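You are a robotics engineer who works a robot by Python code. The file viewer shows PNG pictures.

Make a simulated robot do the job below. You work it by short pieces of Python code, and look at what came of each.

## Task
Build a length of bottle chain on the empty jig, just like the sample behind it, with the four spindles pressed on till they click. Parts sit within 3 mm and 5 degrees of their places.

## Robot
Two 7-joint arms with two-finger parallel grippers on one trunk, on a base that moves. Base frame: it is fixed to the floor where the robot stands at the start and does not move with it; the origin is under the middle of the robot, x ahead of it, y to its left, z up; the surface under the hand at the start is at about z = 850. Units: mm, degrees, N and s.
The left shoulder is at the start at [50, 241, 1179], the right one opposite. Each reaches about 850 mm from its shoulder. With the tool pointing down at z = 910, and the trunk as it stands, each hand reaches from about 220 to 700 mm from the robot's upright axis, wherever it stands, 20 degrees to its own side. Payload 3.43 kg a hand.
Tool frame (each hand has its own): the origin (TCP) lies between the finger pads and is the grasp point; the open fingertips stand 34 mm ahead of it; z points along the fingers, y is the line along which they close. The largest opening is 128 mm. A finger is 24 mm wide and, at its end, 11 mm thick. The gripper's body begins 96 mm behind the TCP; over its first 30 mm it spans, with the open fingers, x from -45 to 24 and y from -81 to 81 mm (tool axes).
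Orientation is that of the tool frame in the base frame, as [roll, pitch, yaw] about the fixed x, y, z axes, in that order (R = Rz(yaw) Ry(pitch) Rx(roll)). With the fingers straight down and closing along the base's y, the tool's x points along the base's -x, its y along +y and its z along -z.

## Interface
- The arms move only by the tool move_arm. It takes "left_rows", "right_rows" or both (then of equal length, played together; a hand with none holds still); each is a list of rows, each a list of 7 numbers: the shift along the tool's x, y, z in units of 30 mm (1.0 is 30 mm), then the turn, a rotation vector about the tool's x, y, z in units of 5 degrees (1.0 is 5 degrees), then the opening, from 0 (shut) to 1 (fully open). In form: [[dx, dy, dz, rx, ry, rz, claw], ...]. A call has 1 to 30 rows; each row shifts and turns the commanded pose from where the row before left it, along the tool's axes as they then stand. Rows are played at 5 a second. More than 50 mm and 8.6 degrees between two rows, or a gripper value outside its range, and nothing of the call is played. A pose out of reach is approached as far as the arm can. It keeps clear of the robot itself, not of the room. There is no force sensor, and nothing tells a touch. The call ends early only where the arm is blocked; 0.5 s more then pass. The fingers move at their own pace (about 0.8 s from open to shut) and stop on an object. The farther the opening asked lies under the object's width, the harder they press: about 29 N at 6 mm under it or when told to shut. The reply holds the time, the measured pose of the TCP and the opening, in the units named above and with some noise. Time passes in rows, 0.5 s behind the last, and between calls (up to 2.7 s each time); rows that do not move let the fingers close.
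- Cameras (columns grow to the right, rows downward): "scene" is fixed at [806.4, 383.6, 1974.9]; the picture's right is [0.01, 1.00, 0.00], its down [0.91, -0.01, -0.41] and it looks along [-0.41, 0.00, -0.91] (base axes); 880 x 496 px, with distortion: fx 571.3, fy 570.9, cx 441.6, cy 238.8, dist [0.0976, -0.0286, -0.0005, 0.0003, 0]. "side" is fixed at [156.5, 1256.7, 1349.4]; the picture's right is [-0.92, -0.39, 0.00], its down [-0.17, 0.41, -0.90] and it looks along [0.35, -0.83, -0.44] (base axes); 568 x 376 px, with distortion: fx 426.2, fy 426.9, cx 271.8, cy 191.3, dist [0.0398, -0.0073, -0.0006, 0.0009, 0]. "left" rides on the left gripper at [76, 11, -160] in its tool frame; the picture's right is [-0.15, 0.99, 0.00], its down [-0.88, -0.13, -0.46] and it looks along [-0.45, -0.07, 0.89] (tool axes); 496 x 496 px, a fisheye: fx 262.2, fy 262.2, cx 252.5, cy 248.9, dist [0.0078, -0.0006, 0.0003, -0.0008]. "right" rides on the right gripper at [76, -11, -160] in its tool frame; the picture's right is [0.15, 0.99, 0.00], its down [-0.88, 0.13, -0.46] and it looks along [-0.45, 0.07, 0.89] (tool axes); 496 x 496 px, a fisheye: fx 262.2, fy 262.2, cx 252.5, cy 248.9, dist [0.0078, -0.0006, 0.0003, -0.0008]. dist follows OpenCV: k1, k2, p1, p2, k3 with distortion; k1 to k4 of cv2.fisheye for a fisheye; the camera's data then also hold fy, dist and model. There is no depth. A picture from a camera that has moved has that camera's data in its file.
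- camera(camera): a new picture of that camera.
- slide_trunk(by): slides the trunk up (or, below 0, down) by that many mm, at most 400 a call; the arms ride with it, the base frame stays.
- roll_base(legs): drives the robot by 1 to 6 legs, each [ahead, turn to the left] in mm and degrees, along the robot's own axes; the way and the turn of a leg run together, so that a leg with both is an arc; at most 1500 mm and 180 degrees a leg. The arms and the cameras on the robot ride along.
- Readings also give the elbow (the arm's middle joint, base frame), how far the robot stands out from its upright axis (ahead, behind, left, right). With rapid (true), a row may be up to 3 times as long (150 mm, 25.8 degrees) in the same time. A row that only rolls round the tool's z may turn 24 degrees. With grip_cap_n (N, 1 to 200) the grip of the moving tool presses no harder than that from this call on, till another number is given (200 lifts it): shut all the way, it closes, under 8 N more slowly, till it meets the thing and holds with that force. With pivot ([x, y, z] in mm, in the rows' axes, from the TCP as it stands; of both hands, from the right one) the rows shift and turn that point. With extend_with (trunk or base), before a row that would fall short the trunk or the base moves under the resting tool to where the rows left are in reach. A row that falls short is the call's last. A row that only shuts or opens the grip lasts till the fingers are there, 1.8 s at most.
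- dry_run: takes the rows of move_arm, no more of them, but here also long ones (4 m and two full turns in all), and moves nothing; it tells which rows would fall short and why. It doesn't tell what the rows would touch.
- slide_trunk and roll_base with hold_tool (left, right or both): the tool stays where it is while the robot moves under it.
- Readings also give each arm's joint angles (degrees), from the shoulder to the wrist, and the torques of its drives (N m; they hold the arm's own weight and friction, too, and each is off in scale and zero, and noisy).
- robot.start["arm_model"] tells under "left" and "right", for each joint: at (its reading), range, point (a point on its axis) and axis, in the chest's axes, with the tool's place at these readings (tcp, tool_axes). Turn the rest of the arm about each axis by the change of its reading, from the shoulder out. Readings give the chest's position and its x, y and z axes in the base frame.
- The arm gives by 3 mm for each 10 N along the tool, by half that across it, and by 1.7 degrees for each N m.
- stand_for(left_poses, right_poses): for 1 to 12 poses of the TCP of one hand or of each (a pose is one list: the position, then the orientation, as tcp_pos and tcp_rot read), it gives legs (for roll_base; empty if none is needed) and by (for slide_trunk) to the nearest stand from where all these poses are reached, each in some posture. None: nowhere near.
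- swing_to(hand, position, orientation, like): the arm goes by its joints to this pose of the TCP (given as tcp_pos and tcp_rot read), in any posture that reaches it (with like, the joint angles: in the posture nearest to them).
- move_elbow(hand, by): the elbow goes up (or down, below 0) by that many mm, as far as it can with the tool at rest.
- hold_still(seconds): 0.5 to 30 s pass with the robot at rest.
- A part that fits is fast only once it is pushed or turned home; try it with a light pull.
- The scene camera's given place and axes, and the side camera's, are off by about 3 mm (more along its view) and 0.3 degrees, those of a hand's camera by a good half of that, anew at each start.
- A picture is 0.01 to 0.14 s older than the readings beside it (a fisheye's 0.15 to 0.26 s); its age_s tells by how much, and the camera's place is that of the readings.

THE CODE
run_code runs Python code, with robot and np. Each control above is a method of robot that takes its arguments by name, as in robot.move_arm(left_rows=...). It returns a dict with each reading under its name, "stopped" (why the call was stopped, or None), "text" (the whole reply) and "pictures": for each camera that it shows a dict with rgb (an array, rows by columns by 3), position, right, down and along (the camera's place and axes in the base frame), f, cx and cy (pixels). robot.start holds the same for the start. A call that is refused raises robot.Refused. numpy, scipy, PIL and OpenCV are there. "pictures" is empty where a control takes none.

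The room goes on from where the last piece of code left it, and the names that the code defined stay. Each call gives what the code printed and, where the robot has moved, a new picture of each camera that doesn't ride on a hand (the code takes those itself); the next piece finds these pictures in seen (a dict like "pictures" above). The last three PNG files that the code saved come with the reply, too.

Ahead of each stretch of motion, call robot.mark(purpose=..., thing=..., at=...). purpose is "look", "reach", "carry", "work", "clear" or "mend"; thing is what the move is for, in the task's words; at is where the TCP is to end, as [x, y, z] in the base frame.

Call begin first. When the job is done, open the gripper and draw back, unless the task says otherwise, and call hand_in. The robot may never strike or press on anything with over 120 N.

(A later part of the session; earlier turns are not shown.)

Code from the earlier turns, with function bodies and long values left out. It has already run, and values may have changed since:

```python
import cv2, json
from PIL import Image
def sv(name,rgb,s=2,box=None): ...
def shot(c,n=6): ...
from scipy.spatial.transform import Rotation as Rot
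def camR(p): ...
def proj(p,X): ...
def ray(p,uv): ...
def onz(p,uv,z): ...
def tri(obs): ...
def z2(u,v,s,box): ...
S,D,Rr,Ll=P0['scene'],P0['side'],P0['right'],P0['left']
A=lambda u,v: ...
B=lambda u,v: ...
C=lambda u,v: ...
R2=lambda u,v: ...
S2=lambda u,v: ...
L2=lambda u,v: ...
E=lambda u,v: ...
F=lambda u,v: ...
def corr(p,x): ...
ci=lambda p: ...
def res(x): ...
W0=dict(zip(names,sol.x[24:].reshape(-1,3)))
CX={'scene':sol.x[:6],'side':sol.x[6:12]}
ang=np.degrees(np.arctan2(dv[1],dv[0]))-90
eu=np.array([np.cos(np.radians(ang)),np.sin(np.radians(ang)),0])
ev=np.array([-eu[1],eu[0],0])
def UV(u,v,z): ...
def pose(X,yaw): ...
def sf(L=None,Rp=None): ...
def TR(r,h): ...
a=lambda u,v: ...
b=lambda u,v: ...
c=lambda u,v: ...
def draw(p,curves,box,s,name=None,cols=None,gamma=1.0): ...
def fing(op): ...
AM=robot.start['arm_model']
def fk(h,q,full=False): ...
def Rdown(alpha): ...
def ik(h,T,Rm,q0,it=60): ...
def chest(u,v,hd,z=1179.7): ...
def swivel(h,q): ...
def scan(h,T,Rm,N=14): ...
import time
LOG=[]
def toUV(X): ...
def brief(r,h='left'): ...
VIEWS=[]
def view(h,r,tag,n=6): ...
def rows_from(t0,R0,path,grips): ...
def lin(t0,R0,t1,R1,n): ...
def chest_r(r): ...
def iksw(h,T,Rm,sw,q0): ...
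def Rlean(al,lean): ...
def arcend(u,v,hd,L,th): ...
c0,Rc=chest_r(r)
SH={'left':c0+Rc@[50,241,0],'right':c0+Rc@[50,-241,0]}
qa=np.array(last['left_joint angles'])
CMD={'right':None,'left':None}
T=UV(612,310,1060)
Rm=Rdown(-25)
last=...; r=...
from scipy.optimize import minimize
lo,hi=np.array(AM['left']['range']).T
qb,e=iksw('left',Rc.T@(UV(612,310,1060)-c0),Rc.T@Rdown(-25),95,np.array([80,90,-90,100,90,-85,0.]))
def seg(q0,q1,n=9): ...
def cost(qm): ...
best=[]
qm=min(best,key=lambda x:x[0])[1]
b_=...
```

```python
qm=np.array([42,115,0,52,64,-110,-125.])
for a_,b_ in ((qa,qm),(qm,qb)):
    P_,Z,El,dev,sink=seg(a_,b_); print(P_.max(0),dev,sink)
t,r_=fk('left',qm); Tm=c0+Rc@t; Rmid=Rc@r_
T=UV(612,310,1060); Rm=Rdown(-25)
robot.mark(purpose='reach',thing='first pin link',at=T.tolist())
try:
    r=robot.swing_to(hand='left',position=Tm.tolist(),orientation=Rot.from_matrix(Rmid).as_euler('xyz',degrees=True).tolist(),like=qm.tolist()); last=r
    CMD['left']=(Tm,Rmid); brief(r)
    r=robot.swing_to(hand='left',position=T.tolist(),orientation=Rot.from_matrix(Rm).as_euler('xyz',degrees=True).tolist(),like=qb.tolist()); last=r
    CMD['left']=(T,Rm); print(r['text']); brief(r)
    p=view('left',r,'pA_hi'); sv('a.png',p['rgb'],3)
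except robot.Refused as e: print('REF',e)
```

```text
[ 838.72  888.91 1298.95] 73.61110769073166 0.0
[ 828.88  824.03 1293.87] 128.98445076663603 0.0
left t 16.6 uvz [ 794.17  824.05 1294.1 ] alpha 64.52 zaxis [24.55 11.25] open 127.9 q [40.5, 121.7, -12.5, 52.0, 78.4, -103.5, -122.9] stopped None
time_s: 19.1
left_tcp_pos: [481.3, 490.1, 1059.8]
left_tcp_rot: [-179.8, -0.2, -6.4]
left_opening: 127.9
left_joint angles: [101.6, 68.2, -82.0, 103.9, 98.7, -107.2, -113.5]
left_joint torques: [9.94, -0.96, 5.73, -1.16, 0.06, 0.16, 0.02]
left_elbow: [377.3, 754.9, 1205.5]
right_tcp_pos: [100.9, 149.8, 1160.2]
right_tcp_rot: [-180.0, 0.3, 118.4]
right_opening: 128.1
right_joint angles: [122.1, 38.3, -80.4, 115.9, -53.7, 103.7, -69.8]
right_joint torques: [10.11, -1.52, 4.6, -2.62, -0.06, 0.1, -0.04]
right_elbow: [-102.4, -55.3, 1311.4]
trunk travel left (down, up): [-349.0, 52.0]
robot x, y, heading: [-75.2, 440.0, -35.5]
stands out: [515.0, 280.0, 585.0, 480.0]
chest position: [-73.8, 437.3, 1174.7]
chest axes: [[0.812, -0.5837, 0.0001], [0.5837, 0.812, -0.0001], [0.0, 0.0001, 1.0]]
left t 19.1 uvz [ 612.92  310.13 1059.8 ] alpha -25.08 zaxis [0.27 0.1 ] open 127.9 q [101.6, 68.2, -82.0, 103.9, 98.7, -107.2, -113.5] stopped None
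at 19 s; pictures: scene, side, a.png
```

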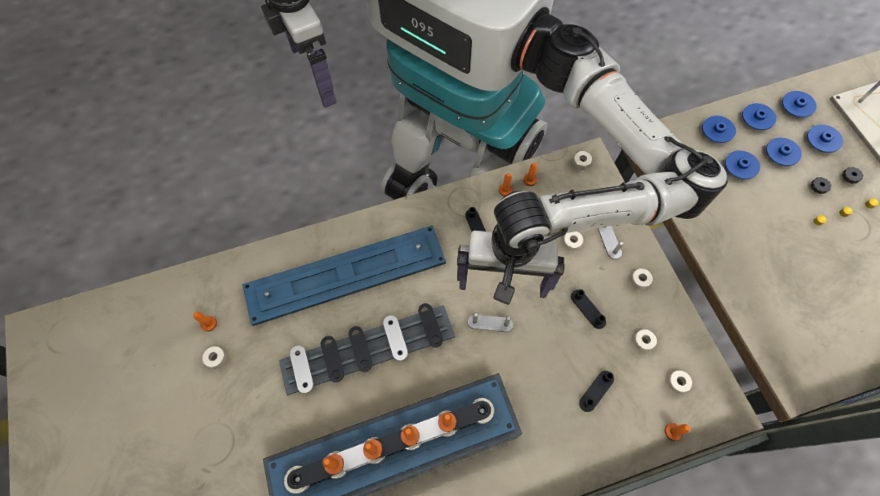

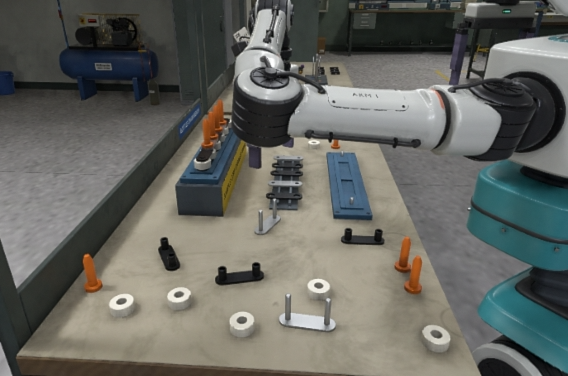

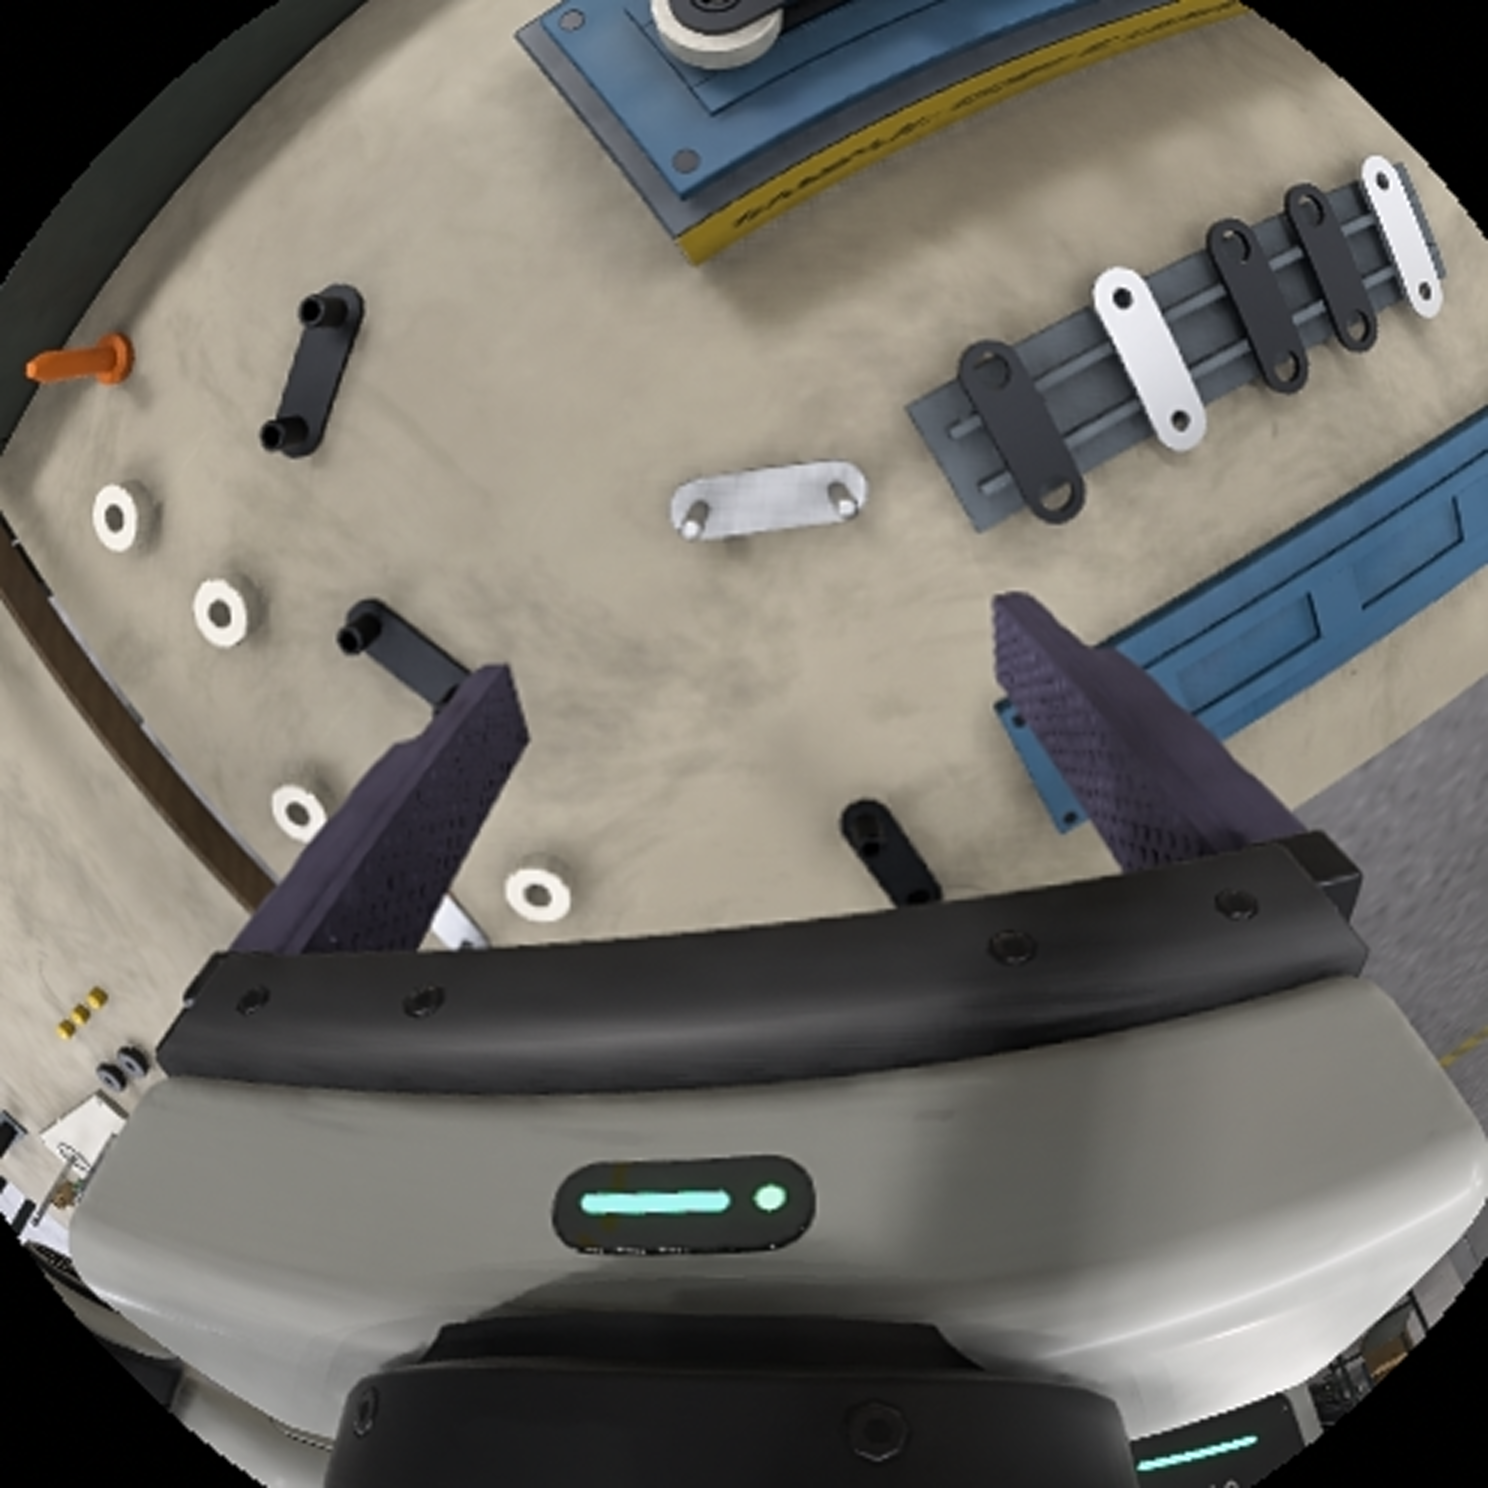

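```python
src=r'''
from scipy.ndimage import map_coordinates
import scipy.sparse as sp
MT=np.array([eu,ev,[0,0,1.]])   # base -> table
PAR={}; PRI={}
def setp(k,v,s): PAR[k]=np.atleast_1d(np.array(v,float)).copy(); PRI[k]=(PAR[k].copy(),np.ones_like(PAR[k])*np.array(s,float))
def rv(x): return cv2.Rodrigues(np.radians(np.array(x,float)))[0]
def toolpose(p,Q=None):
    Q=Q or PAR; x=Q['v%d'%p['id']]
    return p['t0']+x[:3], rv(x[3:])@p['R0']
def cam(p,Q=None):
    Q=Q or PAR
    if p['hand'] in ('scene','side'):
        x=Q['c_'+p['hand']]; return MT@p['position']+x[:3], camR(p)@MT.T@rv(x[3:]).T
    t,Rm=toolpose(p,Q); m=Q['m_'+p['hand']]; m0,M0=MOUNT[p['hand']]
    return t+Rm@(m0+m[:3]), M0@rv(m[3:]).T@Rm.T
def prj(p,C,X):
    c=(X-C[0])@C[1].T; d=p['dist']
    if p['model']=='fisheye':
        r=np.hypot(c[:,0],c[:,1]); th=np.arctan2(r,c[:,2]); t2=th*th
        s=th*(1+t2*(d[0]+t2*(d[1]+t2*(d[2]+t2*d[3]))))/np.maximum(r,1e-9); x=c[:,0]*s; y=c[:,1]*s
    else:
        a=c[:,0]/c[:,2]; b=c[:,1]/c[:,2]; r2=a*a+b*b; k=1+d[0]*r2+d[1]*r2**2+d[4]*r2**3
        x=a*k+2*d[2]*a*b+d[3]*(r2+2*a*a); y=b*k+d[2]*(r2+2*b*b)+2*d[3]*a*b
    return np.stack([x*p['f']+p['cx'],y*p['fy']+p['cy']],1)
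def camdict(p):
    C=cam(p); q={k:p[k] for k in ('rgb','f','fy','cx','cy','dist','model')}; q.update(position=C[0],right=C[1][0],down=C[1][1],along=C[1][2]); return q
def circ(x,y,r,z,n,tag):
    a=(np.arange(n)+.5)*2*np.pi/n; c,s=np.cos(a),np.sin(a)
    return np.c_[x+r*c,y+r*s,np.full(n,z)],np.c_[-s,c,0*c],tag
def line(a,b,n,tag):
    a=np.array(a,float); b=np.array(b,float); s=(np.arange(n)[:,None]+.5)/n; d=(b-a)/np.linalg.norm(b-a)
    return a+(b-a)*s,np.tile(d,(n,1)),tag
def stad(h,r,z,tag,n=14):
    a=(np.arange(n)+.5)*np.pi/n-np.pi/2; c,s=np.cos(a),np.sin(a); o=np.full(n,z); l=((np.arange(n)+.5)/n*2-1)*h
    X=np.vstack([np.c_[h+r*c,r*s,o],np.c_[-l,0*l+r,o],np.c_[-h-r*c,-r*s,o],np.c_[l,0*l-r,o]])
    T=np.vstack([np.c_[-s,c,0*c],np.tile([-1.,0,0],(n,1)),np.c_[s,-c,0*c],np.tile([1.,0,0],(n,1))])
    return X,T,tag
def sil(x,y,r,z0,z1,cl,n,tag):
    d=cl[:2]-[x,y]; L=max(np.hypot(*d),r+1e-3); a=np.arctan2(d[1],d[0]); b=np.arccos(r/L)
    o=[line([x+r*np.cos(a+s*b),y+r*np.sin(a+s*b),z0],[x+r*np.cos(a+s*b),y+r*np.sin(a+s*b),z1],n,tag) for s in (1,-1)]
    return np.vstack([o[0][0],o[1][0]]),np.vstack([o[0][1],o[1][1]]),tag
def rect(x0,x1,y0,y1,z,nx,ny,tag):
    o=[line([x0,y0,z],[x1,y0,z],nx,tag),line([x1,y0,z],[x1,y1,z],ny,tag),line([x1,y1,z],[x0,y1,z],nx,tag),line([x0,y1,z],[x0,y0,z],ny,tag)]
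    return np.vstack([a[0] for a in o]),np.vstack([a[1] for a in o]),tag
H=31.75
# edge kinds: 'far' = only where the side wall is hidden; 'near' = only where it faces the camera
def edges(kind,d,cl):
    if kind=='pin':
        w,t,r,h=d; return [stad(H,w,t,'far'),stad(H,w,0,'near')]+[sil(s*H,0,r,t+2,h-5,cl,12,'any') for s in (1,-1)]+[circ(s*H,0,r,t,10,'near') for s in (1,-1)]
    if kind=='bush':
        w,t,r,h,ri=d; return [stad(H,w,t,'far'),stad(H,w,0,'near')]+[sil(s*H,0,r,t+1,h-2,cl,6,'any') for s in (1,-1)]+[circ(s*H,0,r,h-.5,20,'far') for s in (1,-1)]
    if kind=='roller':
        r,h,ri=d; return [circ(0,0,r,h,48,'any'),circ(0,0,ri,h,24,'any')]
    if kind in('inner','outer'):
        w,t,ri=d; return [stad(H,w,t,'far'),stad(H,w,0,'near')]+[circ(s*H,0,ri,t,24,'near' if kind=='inner' else 'any') for s in (1,-1)]
    if kind=='spindle':
        R,t,r,h=d; return [circ(0,0,R,t,36,'far'),circ(0,0,R,0,36,'near'),sil(0,0,r,t+3,h-12,cl,16,'any')]
    if kind=='jig':
        a,b,t,ha,hb,hr,ts,rp,hp=d
        return [rect(-a,a,-b,b,t,70,16,'far'),rect(-a,a,-b,b,0,70,16,'near')]+[circ(i*ha,j*hb,hr,t+.3,12,'any') for i in (1,-1) for j in (1,-1)]+[sil(s*5*H,0,rp,ts+2,hp-4,cl,5,'any') for s in (1,-1)]
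def solids(kind,d):  # (x0,x1,r,z0,z1) capsules, or boxes
    if kind=='pin': w,t,r,h=d; return [(-H,H,w,0,t)]+[(s*H,s*H,r,0,h) for s in (1,-1)]
    if kind=='bush': w,t,r,h,ri=d; return [(-H,H,w,0,t)]+[(s*H,s*H,r,0,h) for s in (1,-1)]
    if kind=='roller': return [(0,0,d[0],0,d[1])]
    if kind in('inner','outer'): return [(-H,H,d[0],0,d[1])]
    if kind=='spindle': return [(0,0,d[0],0,d[1]),(0,0,d[2],0,d[3])]
    if kind=='jig': return [(s*5*H,s*5*H,d[7],0,d[8]) for s in (1,-1)]
KIND={}
def ppose(key,p,Q=None):
    Q=Q or PAR; x=Q[key]
    if key.endswith('@h'):
        t,Rm=toolpose(p,Q); Rl=np.diag([1.,-1,-1])@rv([x[4],x[5],0])@rv([0,0,x[3]]); return t+Rm@x[:3],Rm@Rl
    return np.array([x[0],x[1],x[2]+Q['tz'][0]]),rv([x[4],x[5],0])@rv([0,0,x[3]])
def kindof(key): return KIND[key.split('@')[0]]
def model(key,p,Q=None,C=None):
    Q=Q or PAR; C=C or cam(p,Q); o,Rm=ppose(key,p,Q); k=kindof(key); cl=(C[0]-o)@Rm
    E=edges(k,Q['d_'+k],cl); X=np.vstack([e[0] for e in E])
    return X@Rm.T+o,E,o,Rm,cl,C
def hidden(p,X,C,keys,own=None):
    d=C[0]-X; L=np.linalg.norm(d,axis=1); d/=L[:,None]; hid=np.zeros(len(X),bool)
    s=np.r_[np.arange(1.2,20,1.2),np.arange(20,140,2.5)]; Pn=X[:,None]+d[:,None]*s[None,:,None]
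    for key in keys:
        o,Rm=ppose(key,p); k=kindof(key)
        if k!='jig' and np.linalg.norm(Pn[::4,::6]-o,axis=2).min()>110: continue
        l=(Pn-o)@Rm; mg=-.15 if key==own else 1.2
        for x0,x1,r,z0,z1 in solids(k,PAR['d_'+k]):
            dd=np.hypot(l[...,0]-np.clip(l[...,0],x0,x1),l[...,1])
            hid|=((dd<r+mg)&(l[...,2]>z0+.1)&(l[...,2]<z1-.1)).any(1)
    if p['hand'] in('left','right'):
        t,Rm=toolpose(p); s=np.linspace(.005,.9,120); l=((X[:,None]+(C[0]-X)[:,None]*s[None,:,None])-t)@Rm; op=p['open']/2; ay=np.abs(l[...,1])
        th=np.where(l[...,2]>8,14,26)
        hid|=((np.abs(l[...,0])<14.5)&(ay>op-.3)&(ay<op+th)&(l[...,2]<35.5)&(l[...,2]>-100)).any(1)
        hid|=((l[...,0]<27)&(l[...,0]>-50)&(ay<95)&(l[...,2]<-92)&(l[...,2]>-170)).any(1)
    return hid
def assoc(p,key,L=2.0,thr=7):
    X,E,o,Rm,cl,C=model(key,p); T=np.vstack([e[1] for e in E]); Xl=np.vstack([e[0] for e in E]); tag=np.concatenate([[e[2]]*len(e[0]) for e in E])
    fac=((cl-Xl)*np.c_[T[:,1],-T[:,0],0*T[:,0]]).sum(1)/np.linalg.norm(cl-Xl,axis=1)
    ok=(tag=='any')|((tag=='far')&(fac<0))|((tag=='near')&(fac>0))
    uv=prj(p,C,X); tn=prj(p,C,X+.2*T@Rm.T)-uv; tn/=np.linalg.norm(tn,axis=1)[:,None]+1e-12; nr=np.c_[tn[:,1],-tn[:,0]]
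    hh,ww=p['rgb'].shape[:2]; ok&=(uv[:,0]>6)&(uv[:,1]>6)&(uv[:,0]<ww-7)&(uv[:,1]<hh-7)
    if p['model']=='fisheye': ok&=np.hypot(uv[:,0]-p['cx'],uv[:,1]-p['cy'])<250
    idx=np.where(ok)[0]
    if len(idx)<4: return None
    idx=idx[~hidden(p,X[idx],C,p['keys'],key)]
    if len(idx)<4: return None
    if 'g' not in p:
        from scipy.ndimage import spline_filter
        p['g']=[spline_filter(p['rgb'][...,c].astype(float)) for c in range(3)]
    s=np.arange(-L-.6,L+.61,.1); G=uv[idx,None,None]+nr[idx,None,None]*s[None,:,None,None]+tn[idx,None,None]*np.array([-.6,0,.6])[None,None,:,None]
    I=np.stack([map_coordinates(g,[G[...,1],G[...,0]],order=3,prefilter=False).mean(2) for g in p['g']],-1)
    g=np.linalg.norm(I[:,12:]-I[:,:-12],axis=2)/1.732; ss=s[6:-6]
    pk=np.zeros_like(g,bool); pk[:,1:-1]=(g[:,1:-1]>=g[:,:-2])&(g[:,1:-1]>g[:,2:])
    sc=np.where(pk,g*np.exp(-.5*(ss/(.8*L))**2),0); j=sc.argmax(1); gm=g[np.arange(len(j)),j]
    good=(sc.max(1)>0)&(gm>thr); idx=idx[good]
    if len(idx)<4: return None
    return dict(p=p,key=key,idx=idx,uv=uv[idx]+nr[idx]*ss[j[good]][:,None],n=nr[idx],w=np.minimum(1,gm[good]/25))
def bres(b,Q):
    X,E,o,Rm,cl,C=model(b['key'],b['p'],Q); return ((prj(b['p'],C,X[b['idx']])-b['uv'])*b['n']).sum(1)
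def bdeps(b):
    p=b['p']; d=[b['key'],'d_'+kindof(b['key']),'tz']
    return d+(['c_'+p['hand']] if p['hand'] in('scene','side') else ['m_'+p['hand'],'v%d'%p['id']])
POINTS=[]  # (view, point key, uv, sigma)
def fit(views,free,Ls=(3,2,1.5),sig=.45,only=None,verbose=True,its=3):
    free=list(free); off={}; n=0
    for k in free: off[k]=n; n+=len(PAR[k])
    for L in Ls:
        Bk=[assoc(p,k,L) for p in views for k in p['keys'] if k not in p.get('skip',()) and (only is None or k in only)]; Bk=[b for b in Bk if b]
        Bk=[(lambda Q,b=b:bres(b,Q),bdeps(b),b['w']/sig,.35*max(1,L/1.5),b) for b in Bk]
        for p,k,uv,s in POINTS:
            if any(p is q for q in views):
                Bk.append((lambda Q,p=p,k=k,uv=uv:prj(p,cam(p,Q),ptpos(k,p,Q)[None])[0]-uv,ptdeps(k)+(['c_'+p['hand']] if p['hand'] in('scene','side') else ['m_'+p['hand'],'v%d'%p['id']]),np.ones(2)/s,3*s,None))
        for it in range(its):
            Hh=np.zeros((n,n)); g=np.zeros(n)
            for f,deps,w0,cs,b in Bk:
                r=f(PAR); w=w0/np.sqrt(1+(r/cs)**2); cols=[]; J=[]
                for k in deps:
                    if k not in off: continue
                    for i in range(len(PAR[k])):
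                        if PRI[k][1][i]<2e-3: continue
                        PAR[k][i]+=1e-3; J.append((f(PAR)-r)*1e3); PAR[k][i]-=1e-3; cols.append(off[k]+i)
                if not cols: continue
                J=np.array(J).T*w[:,None]; Hh[np.ix_(cols,cols)]+=J.T@J; g[cols]+=J.T@(r*w)
            for k in free:
                i=np.arange(len(PAR[k]))+off[k]; Hh[i,i]+=1/PRI[k][1]**2; g[i]+=(PAR[k]-PRI[k][0])/PRI[k][1]**2
            dx=-np.linalg.solve(Hh,g)
            for k in free: PAR[k]+=dx[off[k]:off[k]+len(PAR[k])]
    sd=np.sqrt(np.diag(np.linalg.inv(Hh))); global SD,BL
    SD={k:sd[off[k]:off[k]+len(PAR[k])] for k in free}; BL=[b[4] for b in Bk if b[4]]
    if verbose:
        for k in free: print(k,PAR[k],'+-',SD[k])
    print('median |r| %.2f px, n %d'%(np.median(np.abs(np.concatenate([b[0](PAR) for b in Bk]))),sum(len(b[2]) for b in Bk)))
def ptpos(k,p,Q):
    if isinstance(k,tuple):
        key,fn=k; o,Rm=ppose(key,p,Q); return o+Rm@np.array(fn(Q['d_'+kindof(key)]),float)
    return Q[k]
def ptdeps(k): return [k[0],'d_'+kindof(k[0]),'tz'] if isinstance(k,tuple) else [k]
def overlay(p,box=None,s=6,name=None,keys=None,gamma=.8,extra=(),dots=True):
    keys=keys or p['keys']; C=cam(p)
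    if box is None:
        U=np.vstack([prj(p,C,model(k,p)[0]) for k in keys]); box=(*np.floor(U.min(0)-12).astype(int),*np.ceil(U.max(0)+12).astype(int))
    x0,y0,x1,y1=box; x0=max(x0,0); y0=max(y0,0)
    im=cv2.resize(np.ascontiguousarray(p['rgb'][y0:y1,x0:x1]),None,fx=s,fy=s,interpolation=cv2.INTER_CUBIC); im=np.ascontiguousarray((255*(im/255.)**gamma).astype(np.uint8))
    def dot(uv,col):
        for q in ((uv-[x0,y0]+.5)*s-.5): 
            if abs(q).max()<5000: cv2.circle(im,tuple((q*16).astype(int).tolist()),20,col,-1,cv2.LINE_AA,4)
    if dots:
      for k in keys:
        X=model(k,p)[0]; X=X[~hidden(p,X,C,p['keys'],k)]
        if len(X): dot(prj(p,C,X),(255,0,255) if k.endswith('@h') else (0,220,0))
    for X in extra: dot(prj(p,C,np.atleast_2d(X)),(255,0,0))
    if name: Image.fromarray(im).save(name)
    return im
def reg(p,keys):
    p['id']=len([k for k in PAR if k[0]=='v' and k[1:].isdigit()]); p['keys']=list(keys)
    t,Rm=p['t'],p['R']; m0,M0=MOUNT[p['hand']]
    R2=p['raw_R'].T@M0; Rm=Rot.from_matrix([Rm,R2]).mean().as_matrix(); t=(t+p['raw_pos']-Rm@m0)/2
    p['t0']=MT@t; p['R0']=MT@Rm; setp('v%d'%p['id'],np.zeros(6),[.6,.6,.6,.1,.1,.1]); return p
'''
exec(src)
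MOUNT={}
for h in ['left','right']:
    V=[p for p in VIEWS if p['hand']==h]; pos=np.array([(p['raw_pos']-p['t'])@p['R'] for p in V]); print(h,pos)
    MOUNT[h]=(pos.mean(0),Rot.from_matrix([p['raw_R']@p['R'] for p in V]).mean().as_matrix())
    setp('m_'+h,np.zeros(6),[1.8]*3+[.2]*3)
for c in ['scene','side']: setp('c_'+c,np.zeros(6),[3]*3+[.3]*3); PAR['c_'+c]=np.r_[MT@CX[c][:3],MT@CX[c][3:]]
setp('tz',850,1.5)
setp('d_pin',[12.5,4,4,52],[1,1,.5,2]); setp('d_bush',[12.5,5,7.5,26,5],[1,1,1,2,1]); setp('d_roller',[19,15.7,8],[1,1.5,1]); setp('d_inner',[12.5,5,8],[1,1,1]); setp('d_outer',[12.5,4,4.5],[1,1,1])
setp('d_spindle',[14,6,7,67.6],[1,2,1,2]); setp('d_jig',[204,44,13,196.25,36,3.5,17,4,32.5],[3,3,1.5,1,1,1,1,.5,1])
U0={k:toUV(v) for k,v in W0.items()}
def put(key,u,v,z,yaw,sz=1e-3,sxy=3,syaw=3): setp(key,[u,v,z,yaw,0,0],[sxy,sxy,sz,syaw,1e-3,1e-3])
def put2(key,kind,a,b,z=0,sz=1e-3):
    KIND[key]=kind; m=(U0[a]+U0[b])/2; d=U0[b]-U0[a]; put(key,m[0],m[1],z,np.degrees(np.arctan2(d[1],d[0])),sz)
put2('pA','pin','pA2','pA1'); put2('pB','pin','pB1','pB2')
for k in ('b1','b2','b3'): put2(k,'bush',k+'a',k+'b')
for k in ('i1','i2','i3'): put2(k,'inner',k+'a',k+'b',15.5,1.5)
for k in ('o1','o2'): put2(k,'outer',k+'a',k+'b',16,1.5)
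for k in ('rR','r1','r2','r3','r4','r5'): KIND[k]='roller'; put(k,*U0[k][:2],0,0,syaw=1e-3)
for k in ('sR','s1','s2','s3'): KIND[k]='spindle'; put(k,*U0[k][:2],0,0,syaw=1e-3)
KIND['jig']='jig'; put('jig',425.6,49,0,90,syaw=.5)
STATE={k:k for k in KIND}
for p in VIEWS: reg(p,STATE.values())
FS=dict(S,hand='scene',keys=list(KIND),id=-1); FD=dict(D,hand='side',keys=list(KIND),id=-2)
print([(p['hand'],p['tag']) for p in VIEWS])
overlay(VIEWS[-1],(0,30,496,310),3,'a.png'); overlay(VIEWS[2],(50,80,420,320),4,'b.png')
```

```text
left [[  73.     11.03 -159.23]
 [  74.22   13.72 -160.08]
 [  75.1    11.58 -160.68]
 [  75.8    11.73 -160.88]]
right [[  74.6   -12.22 -161.32]
 [  74.73  -12.23 -160.5 ]
 [  75.7   -12.27 -161.2 ]]
[('left', 'start'), ('right', 'start'), ('left', 'B'), ('right', 'B'), ('left', 'B2'), ('right', 'B2'), ('left', 'pA_hi')]
at 19 s; pictures: a.png, b.png
```

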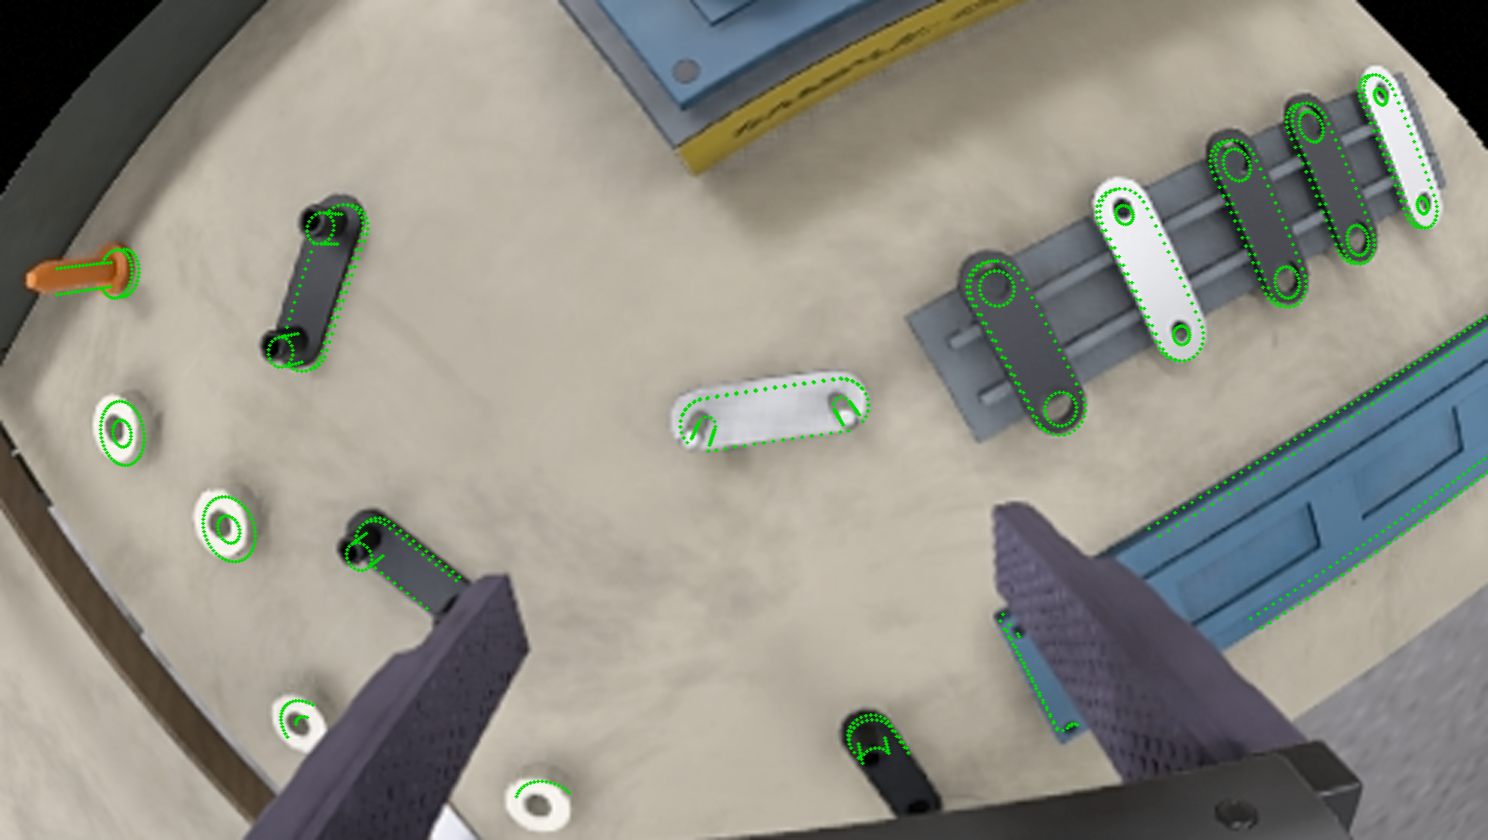

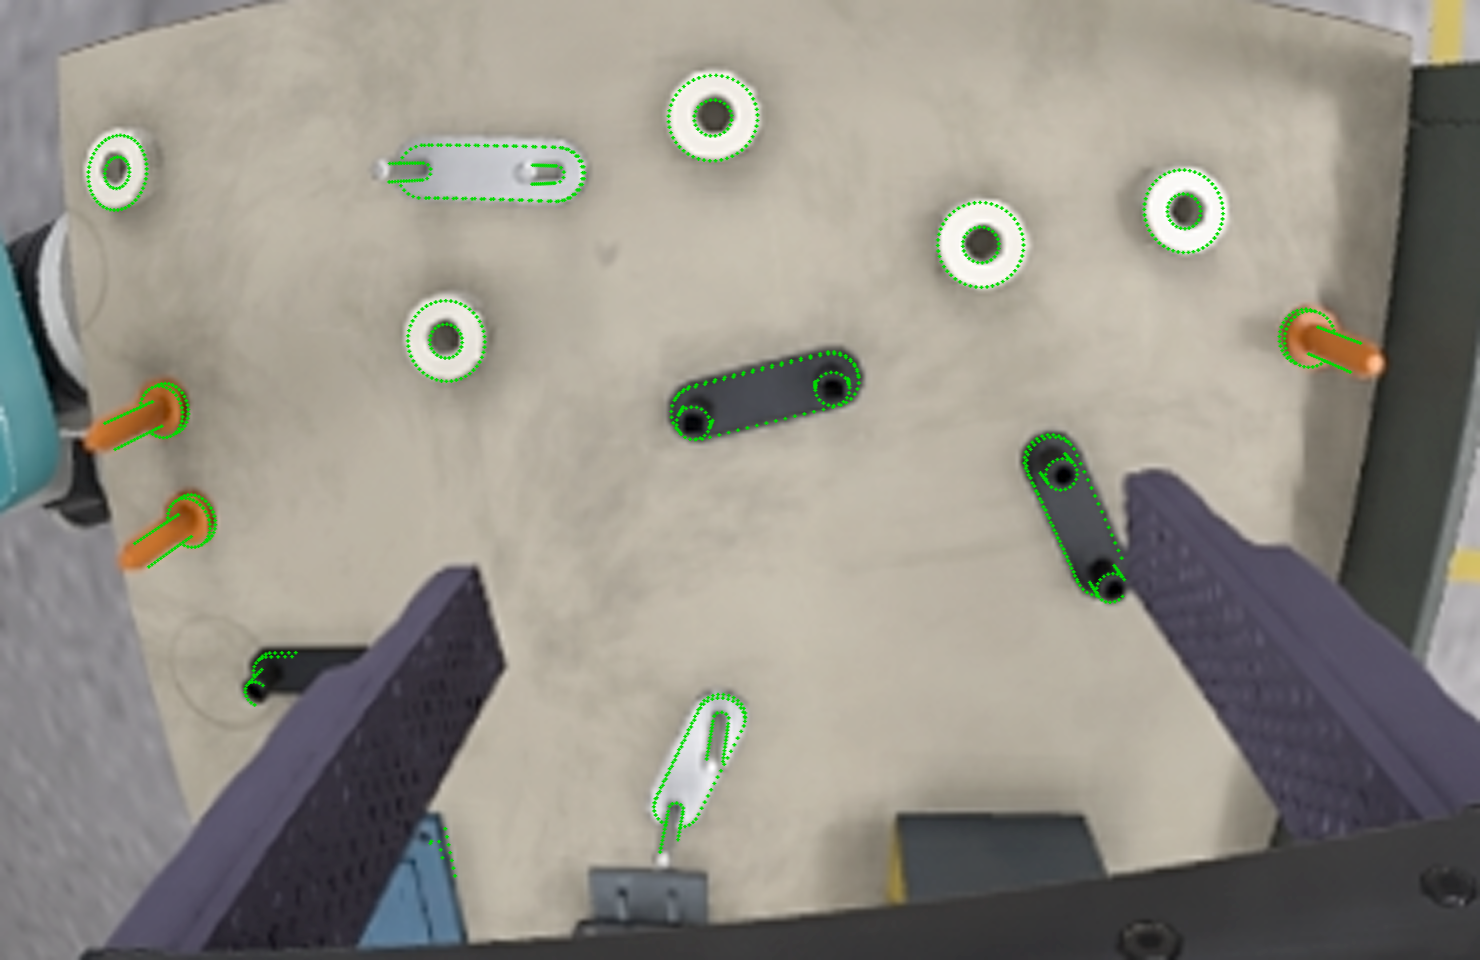

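```python
t0=time.time()
PAR['d_pin'][0]=14; PAR['d_outer'][0]=14; PAR['d_roller'][0]=20; PAR['d_bush'][0]=13; PAR['d_inner'][0]=13
for k in ('d_pin','d_outer','d_roller','d_bush','d_inner'): PRI[k]=(PAR[k].copy(),PRI[k][1])
fit(VIEWS+[FS,FD],list(PAR),Ls=(3,2.5,2,1.5),its=2)
print(time.time()-t0)
overlay(VIEWS[-1],(0,30,496,310),3,'a.png'); overlay(VIEWS[2],(50,80,420,320),4,'b.png'); overlay(FD,(70,140,460,360),4,'c.png')
```

```text
m_left [-1.04  2.77  1.42  0.21 -0.07 -0.08] +- [0.5  0.51 0.93 0.06 0.06 0.07]
m_right [ 1.34  1.22  0.19 -0.04 -0.18  0.09] +- [0.78 0.59 0.96 0.06 0.07 0.08]
c_scene [ 3.12 -3.39  3.71 -0.14 -0.12 -0.02] +- [1.03 1.06 1.08 0.04 0.05 0.06]
c_side [ 0.51 -1.07  0.83 -0.05  0.03 -0.13] +- [0.91 0.59 0.93 0.01 0.02 0.06]
tz [850.] +- [0.93]
d_pin [13.33  5.15  4.61 52.  ] +- [0.07 0.19 0.04 2.  ]
d_bush [14.47  3.89  7.66 26.22  5.  ] +- [0.05 0.19 0.06 0.17 1.  ]
d_roller [19.57 16.6   8.15] +- [0.03 0.11 0.04]
d_inner [14.43  4.53  7.98] +- [0.06 0.24 0.12]
d_outer [14.62  0.87  4.55] +- [0.06 0.23 0.06]
d_spindle [15.09  5.87  7.63 67.6 ] +- [0.07 0.28 0.05 2.  ]
d_jig [205.41  44.85  12.7  196.21  36.26   3.83  17.     3.46  32.5 ] +- [0.17 0.07 0.18 0.19 0.14 0.1  1.   0.18 1.  ]
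pA [623.23 295.32   0.    64.99   0.     0.  ] +- [0.33 0.34 0.   0.14 0.   0.  ]
pB [533.44 602.06   0.    -5.6    0.     0.  ] +- [0.39 0.34 0.   0.16 0.   0.  ]
b1 [413.9  345.4    0.     0.91   0.     0.  ] +- [0.32 0.33 0.   0.15 0.   0.  ]
b2 [659.85 493.77   0.    14.95   0.     0.  ] +- [0.35 0.36 0.   0.18 0.   0.  ]
b3 [811.91 438.69   0.   119.64   0.     0.  ] +- [0.37 0.45 0.   0.16 0.   0.  ]
i1 [591.93 -21.73  15.38  -0.03   0.     0.  ] +- [0.54 0.43 0.24 0.23 0.   0.  ]
i2 [591.08  34.53  15.31   0.1    0.     0.  ] +- [0.49 0.4  0.24 0.19 0.   0.  ]
i3 [591.58 178.85  15.23   0.04   0.     0.  ] +- [0.39 0.35 0.22 0.19 0.   0.  ]
o1 [591.48 -81.55  19.73   0.11   0.     0.  ] +- [0.59 0.45 0.28 0.2  0.   0.  ]
o2 [592.95 105.2   19.43  -0.02   0.     0.  ] +- [0.43 0.37 0.24 0.14 0.   0.  ]
rR [ 510.69 -234.87    0.      0.      0.      0.  ] +- [0.73 0.52 0.   0.   0.   0.  ]
r1 [337.81 627.87   0.     0.     0.     0.  ] +- [0.43 0.4  0.   0.   0.   0.  ]
r2 [513.2  525.92   0.     0.     0.     0.  ] +- [0.35 0.33 0.   0.   0.   0.  ]
r3 [637.61 621.59   0.     0.     0.     0.  ] +- [0.41 0.37 0.   0.   0.   0.  ]
r4 [754.44 567.96   0.     0.     0.     0.  ] +- [0.4  0.42 0.   0.   0.   0.  ]
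r5 [846.03 591.6    0.     0.     0.     0.  ] +- [0.45 0.49 0.   0.   0.   0.  ]
sR [ 437.52 -236.08    0.      0.      0.      0.  ] +- [0.73 0.53 0.   0.   0.   0.  ]
s1 [348.2  437.75   0.     0.     0.     0.  ] +- [0.34 0.36 0.   0.   0.   0.  ]
s2 [342.27 499.56   0.     0.     0.     0.  ] +- [0.36 0.37 0.   0.   0.   0.  ]
s3 [921.38 538.58   0.     0.     0.     0.  ] +- [0.46 0.55 0.   0.   0.   0.  ]
jig [426.2   48.63   0.    89.96   0.     0.  ] +- [0.47 0.39 0.   0.06 0.   0.  ]
v0 [-0.22 -0.25  0.3  -0.03  0.04 -0.04] +- [0.46 0.46 0.44 0.07 0.08 0.06]
v1 [ 0.13 -0.07 -0.69  0.04 -0.   -0.07] +- [0.47 0.46 0.46 0.07 0.07 0.06]
v2 [-0.01  0.41 -0.45 -0.05  0.03  0.04] +- [0.41 0.42 0.35 0.07 0.06 0.05]
v3 [ 0.27  0.57  0.33 -0.    0.01  0.06] +- [0.41 0.49 0.47 0.07 0.07 0.06]
v4 [-0.12  0.11  1.05 -0.02  0.03 -0.05] +- [0.45 0.44 0.4  0.07 0.06 0.05]
v5 [-0.17 -0.25  0.35 -0.07  0.01 -0.02] +- [0.41 0.49 0.47 0.07 0.07 0.06]
v6 [-0.97 -0.2  -1.07 -0.03  0.02  0.06] +- [0.51 0.5  0.35 0.06 0.06 0.05]
median |r| 0.11 px, n 8601
7.671976804733276
at 19 s; pictures: a.png, b.png, c.png
```

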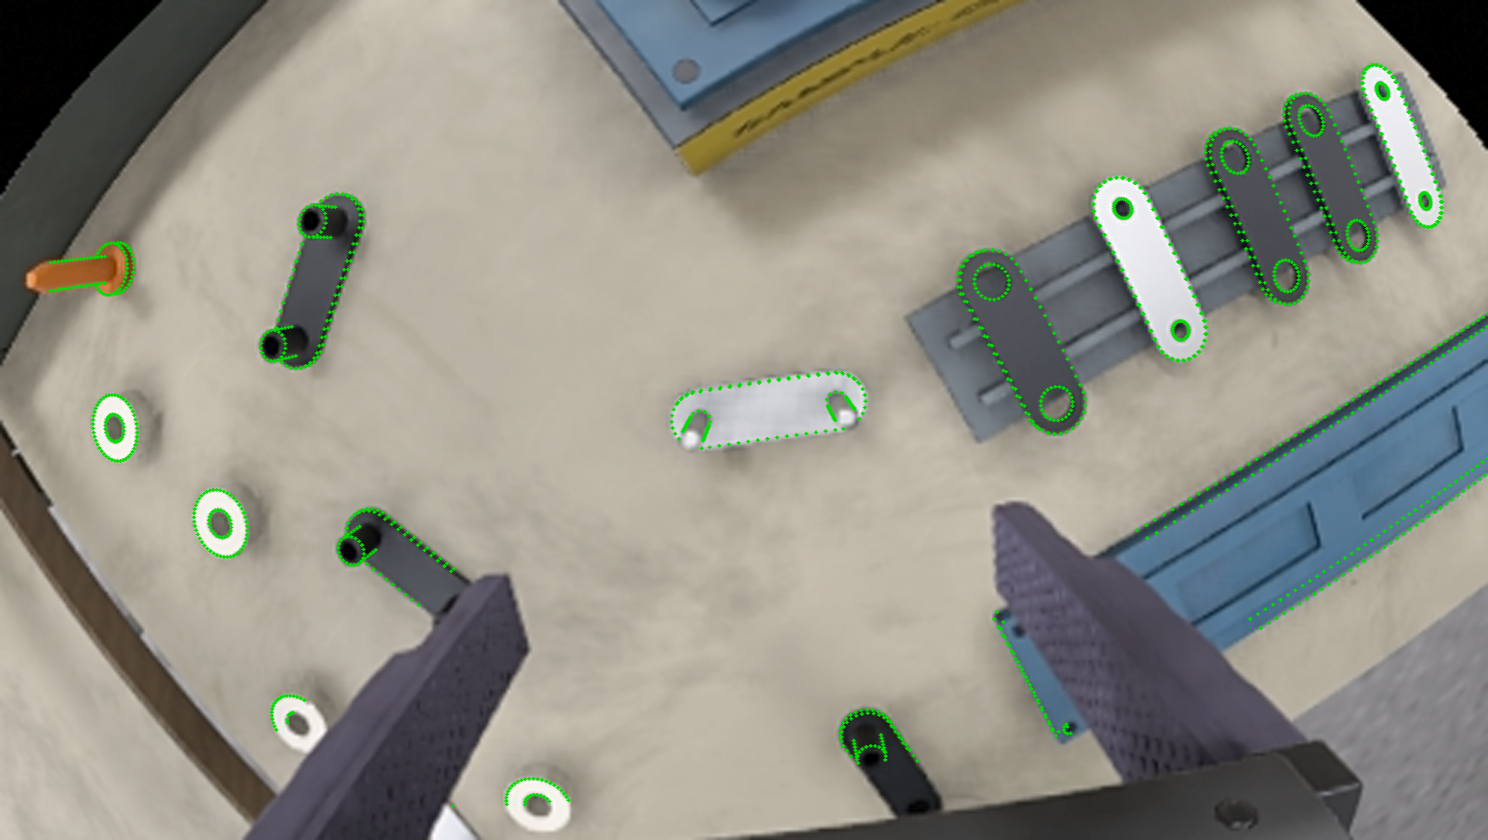

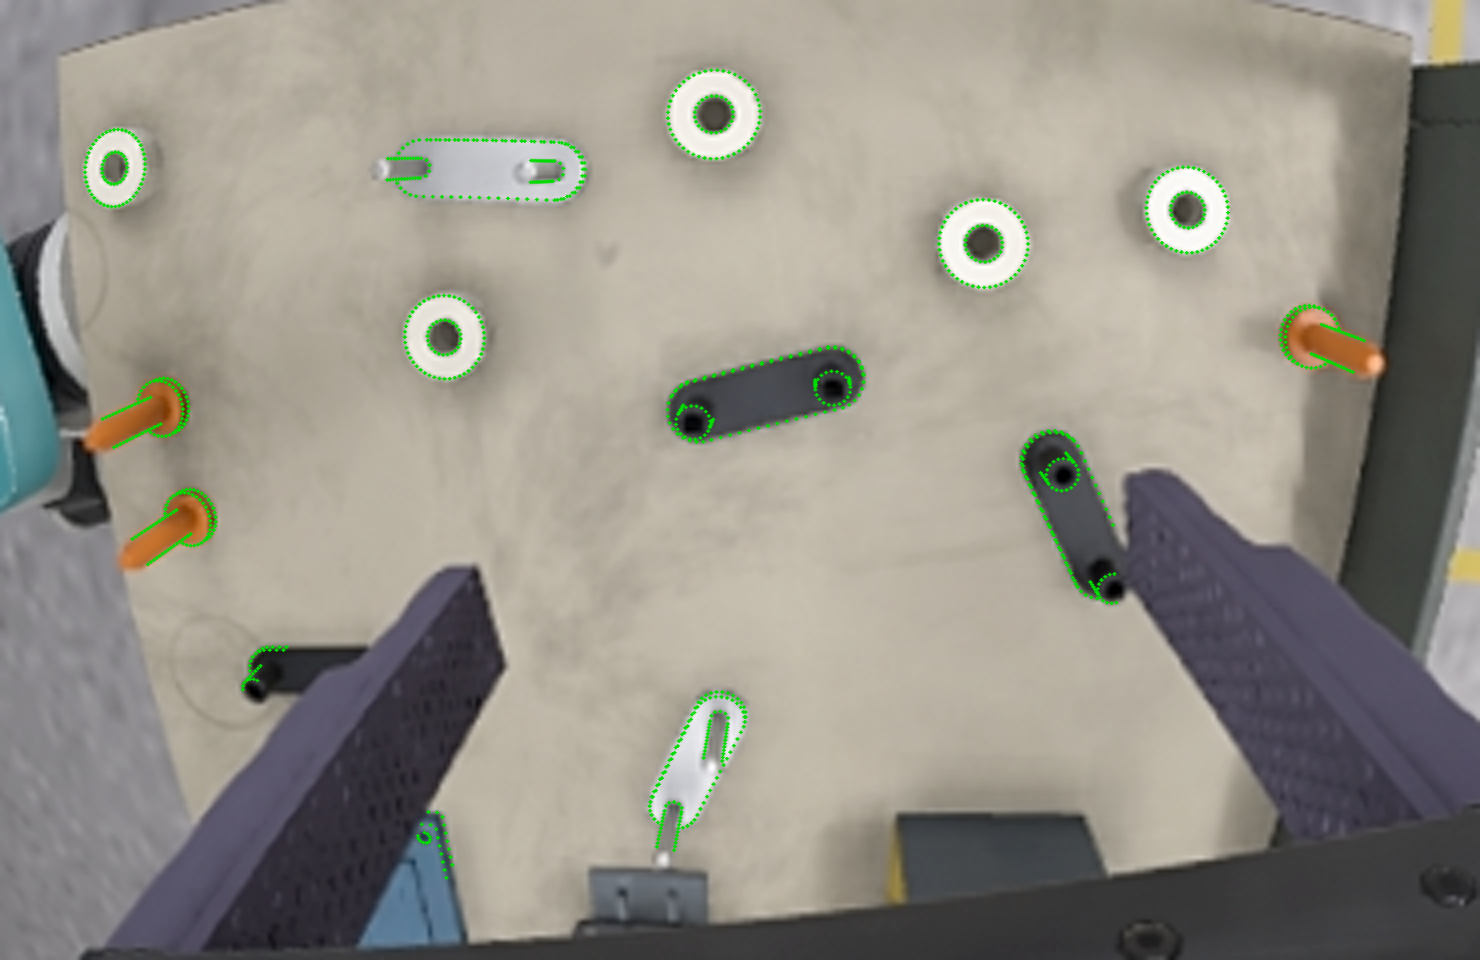

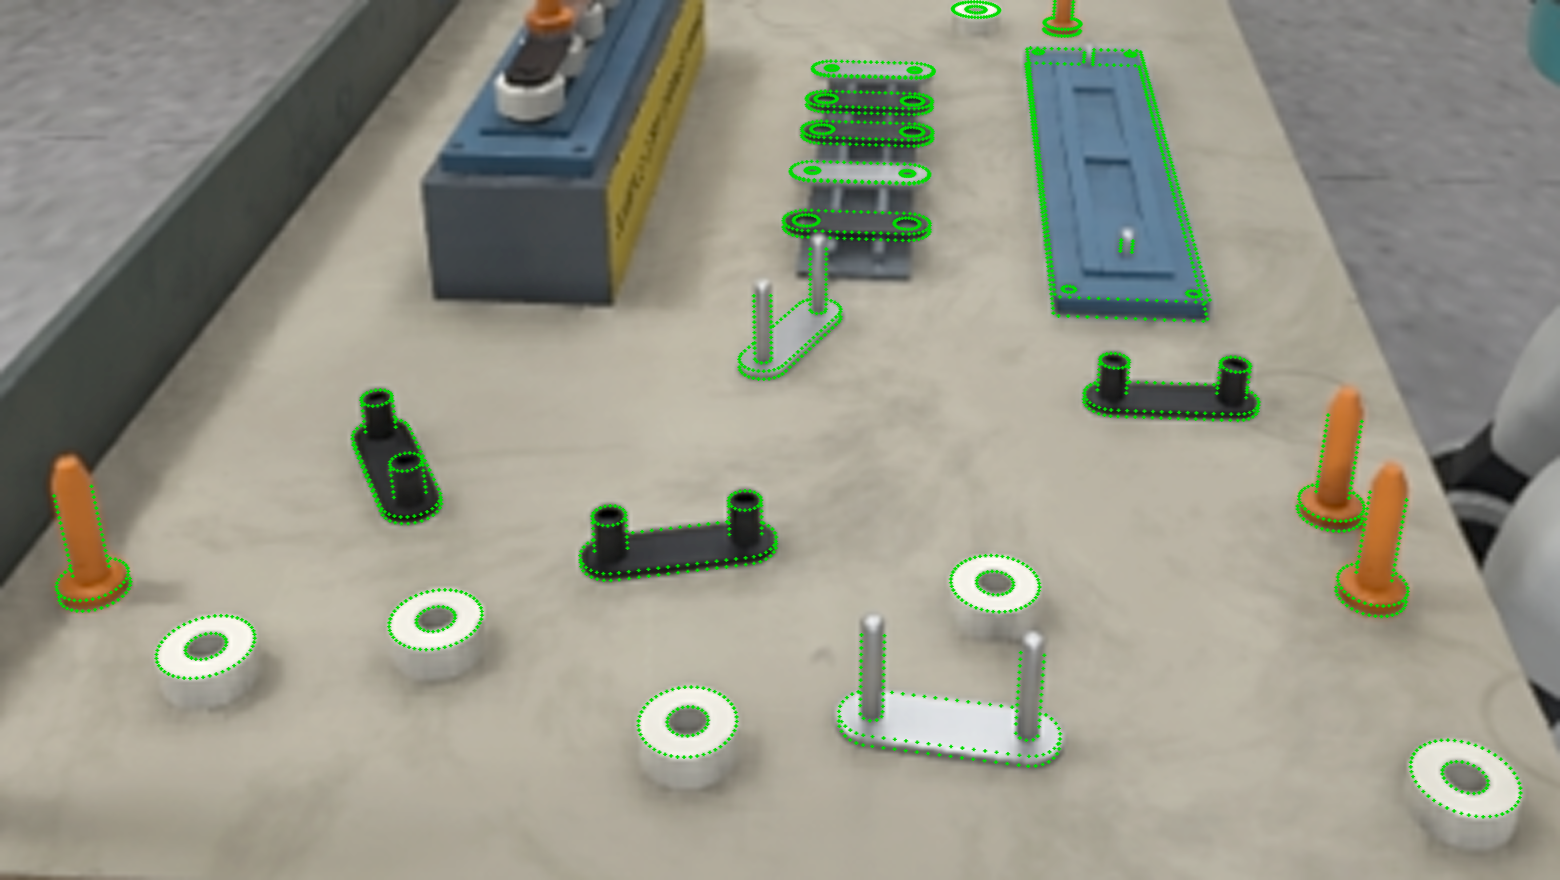

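```python
src2=r'''
def Rt(al,lean=0,roll=0): return Rot.from_euler('xyz',[180,0,al],degrees=True).as_matrix()@Rot.from_euler('yx',[lean,roll],degrees=True).as_matrix()
ST={}   # commanded state in the table frame: [u,v,z,alpha,lean,opening mm]
def plan(s0,wps,vmax=42,wmax=7.5,acc=16,vend=None,rad=45):
    W=np.array([s0]+[list(w) for w in wps],float)
    sc=np.array([1,1,1,vmax/wmax,vmax/wmax,vmax/30.])
    ln=lambda d: max(np.linalg.norm(d[:3]),np.linalg.norm(d[3:5]*sc[3:5]),abs(d[5])*sc[5]*.5,1e-6)
    pts=[W[0]]
    for i in range(1,len(W)-1):
        a,b,c=W[i-1],W[i],W[i+1]; la,lc=np.linalg.norm((b-a)[:3]),np.linalg.norm((c-b)[:3])
        ra=min(rad/max(la,1e-6),.5); rc=min(rad/max(lc,1e-6),.5)
        p0=b+(a-b)*ra; p2=b+(c-b)*rc
        pts+=[(1-t)**2*p0+2*t*(1-t)*b+t*t*p2 for t in np.linspace(0,1,12)]
    pts.append(W[-1]); pts=np.array(pts)
    s=np.r_[0,np.cumsum([ln(d) for d in np.diff(pts,axis=0)])]; Lt=s[-1]
    g=np.linspace(0,Lt,800); m=(g[1:]+g[:-1])/2
    v=np.minimum(vmax,np.minimum(np.sqrt(2*acc*m),np.sqrt(2*acc*.7*(Lt-m))))
    tt=np.r_[0,np.cumsum(np.diff(g)/v)]; n=max(1,int(np.ceil(tt[-1]))); sq=np.interp(np.arange(1,n+1)/n*tt[-1],tt,g)
    return np.stack([np.interp(sq,s,pts[:,k]) for k in range(6)],1)
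def mkrows(s0,path):
    return rows_from(s0[:3],Rt(s0[3],s0[4]),[(q[:3],Rt(q[3],q[4])) for q in path],np.clip(path[:,5]/128,0,1))
def tbrief(r,h):
    t,Rm=TR(r,h); t=MT@t; Rm=MT@Rm
    print(h,'t=%.1f'%r['time_s'],'uvz',t,'err',t-ST[h][:3],'al %.2f'%np.degrees(np.arctan2(Rm[1,0],Rm[0,0])),'tilt',np.degrees(Rm[:2,2]),'open',r[h+'_opening'],'q',np.round(r[h+'_joint angles']).astype(int).tolist(),'chest z',r['chest position'][2],'stopped',r['stopped'])
def play(h,path,check=True,quiet=False,**kw):
    global last
    path=np.array(path,float); rows=mkrows(ST[h],path)
    if check:
        d=robot.dry_run(**{h+'_rows':rows[:30]})['text']
        if 'short' in d and 'no row' not in d and 'would fall short' in d: raise RuntimeError(d)
    for i in range(0,len(rows),30):
        r=robot.move_arm(**{h+'_rows':rows[i:i+30]},**kw); last=r; LOG.append((h,path[min(i+29,len(path)-1)].copy(),{k:v for k,v in r.items() if k!='pictures'}))
        if r['stopped']: print('STOPPED',r['text']); raise RuntimeError('stopped')
    ST[h]=path[-1].copy()
    if not quiet: tbrief(r,h)
    return r
def go(h,wps,check=True,cap=None,**kw):
    return play(h,plan(ST[h],wps,**kw),check,**({'grip_cap_n':cap} if cap else {}))
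def mark(purpose,thing,w): robot.mark(purpose=purpose,thing=thing,at=(MT.T@np.array(w[:3],float)).tolist())
def look(h,tag,n=5,held=None):
    p=view(h,last,tag,n); reg(p,STATE.values()); p['cmd']=ST[h].copy(); return p
'''
exec(src2)
ST['left']=np.array([612,310,1060,-25,0,128.])
x=PAR['pA']; w=[x[0],x[1],952,x[3]-90,0,92]
print(robot.dry_run(left_rows=mkrows(ST['left'],plan(ST['left'],[w])))['text'])
mark('reach','first pin link',w)
r=go('left',[w]); print(r['pictures'].keys())
p=look('left','pA_pre')
fr=[robot.camera(camera='left')['pictures']['left'] for i in range(3)]
print([(f['position'],f['age_s']) for f in fr], np.std(fr[0]['rgb'].astype(float)-fr[1]['rgb']))
sv('a.png',p['rgb'],3); overlay(p,(170,150,350,290),8,'b.png')
```

```text
every row is in reach
left t=21.1 uvz [623.61 295.54 951.6 ] err [ 0.38  0.22 -0.4 ] al -25.08 tilt [-0.27 -0.1 ] open 97.1 q [89, 69, -86, 103, 90, -93, -116] chest z 1174.8 stopped None
dict_keys([])
[(array([ 572.1,  460.6, 1112.3]), 0.197), (array([ 572.1,  460.6, 1112.3]), 0.197), (array([ 572.1,  460.6, 1112.3]), 0.197)] 1.204997735130456
at 21 s; pictures: scene, side, a.png, b.png
```

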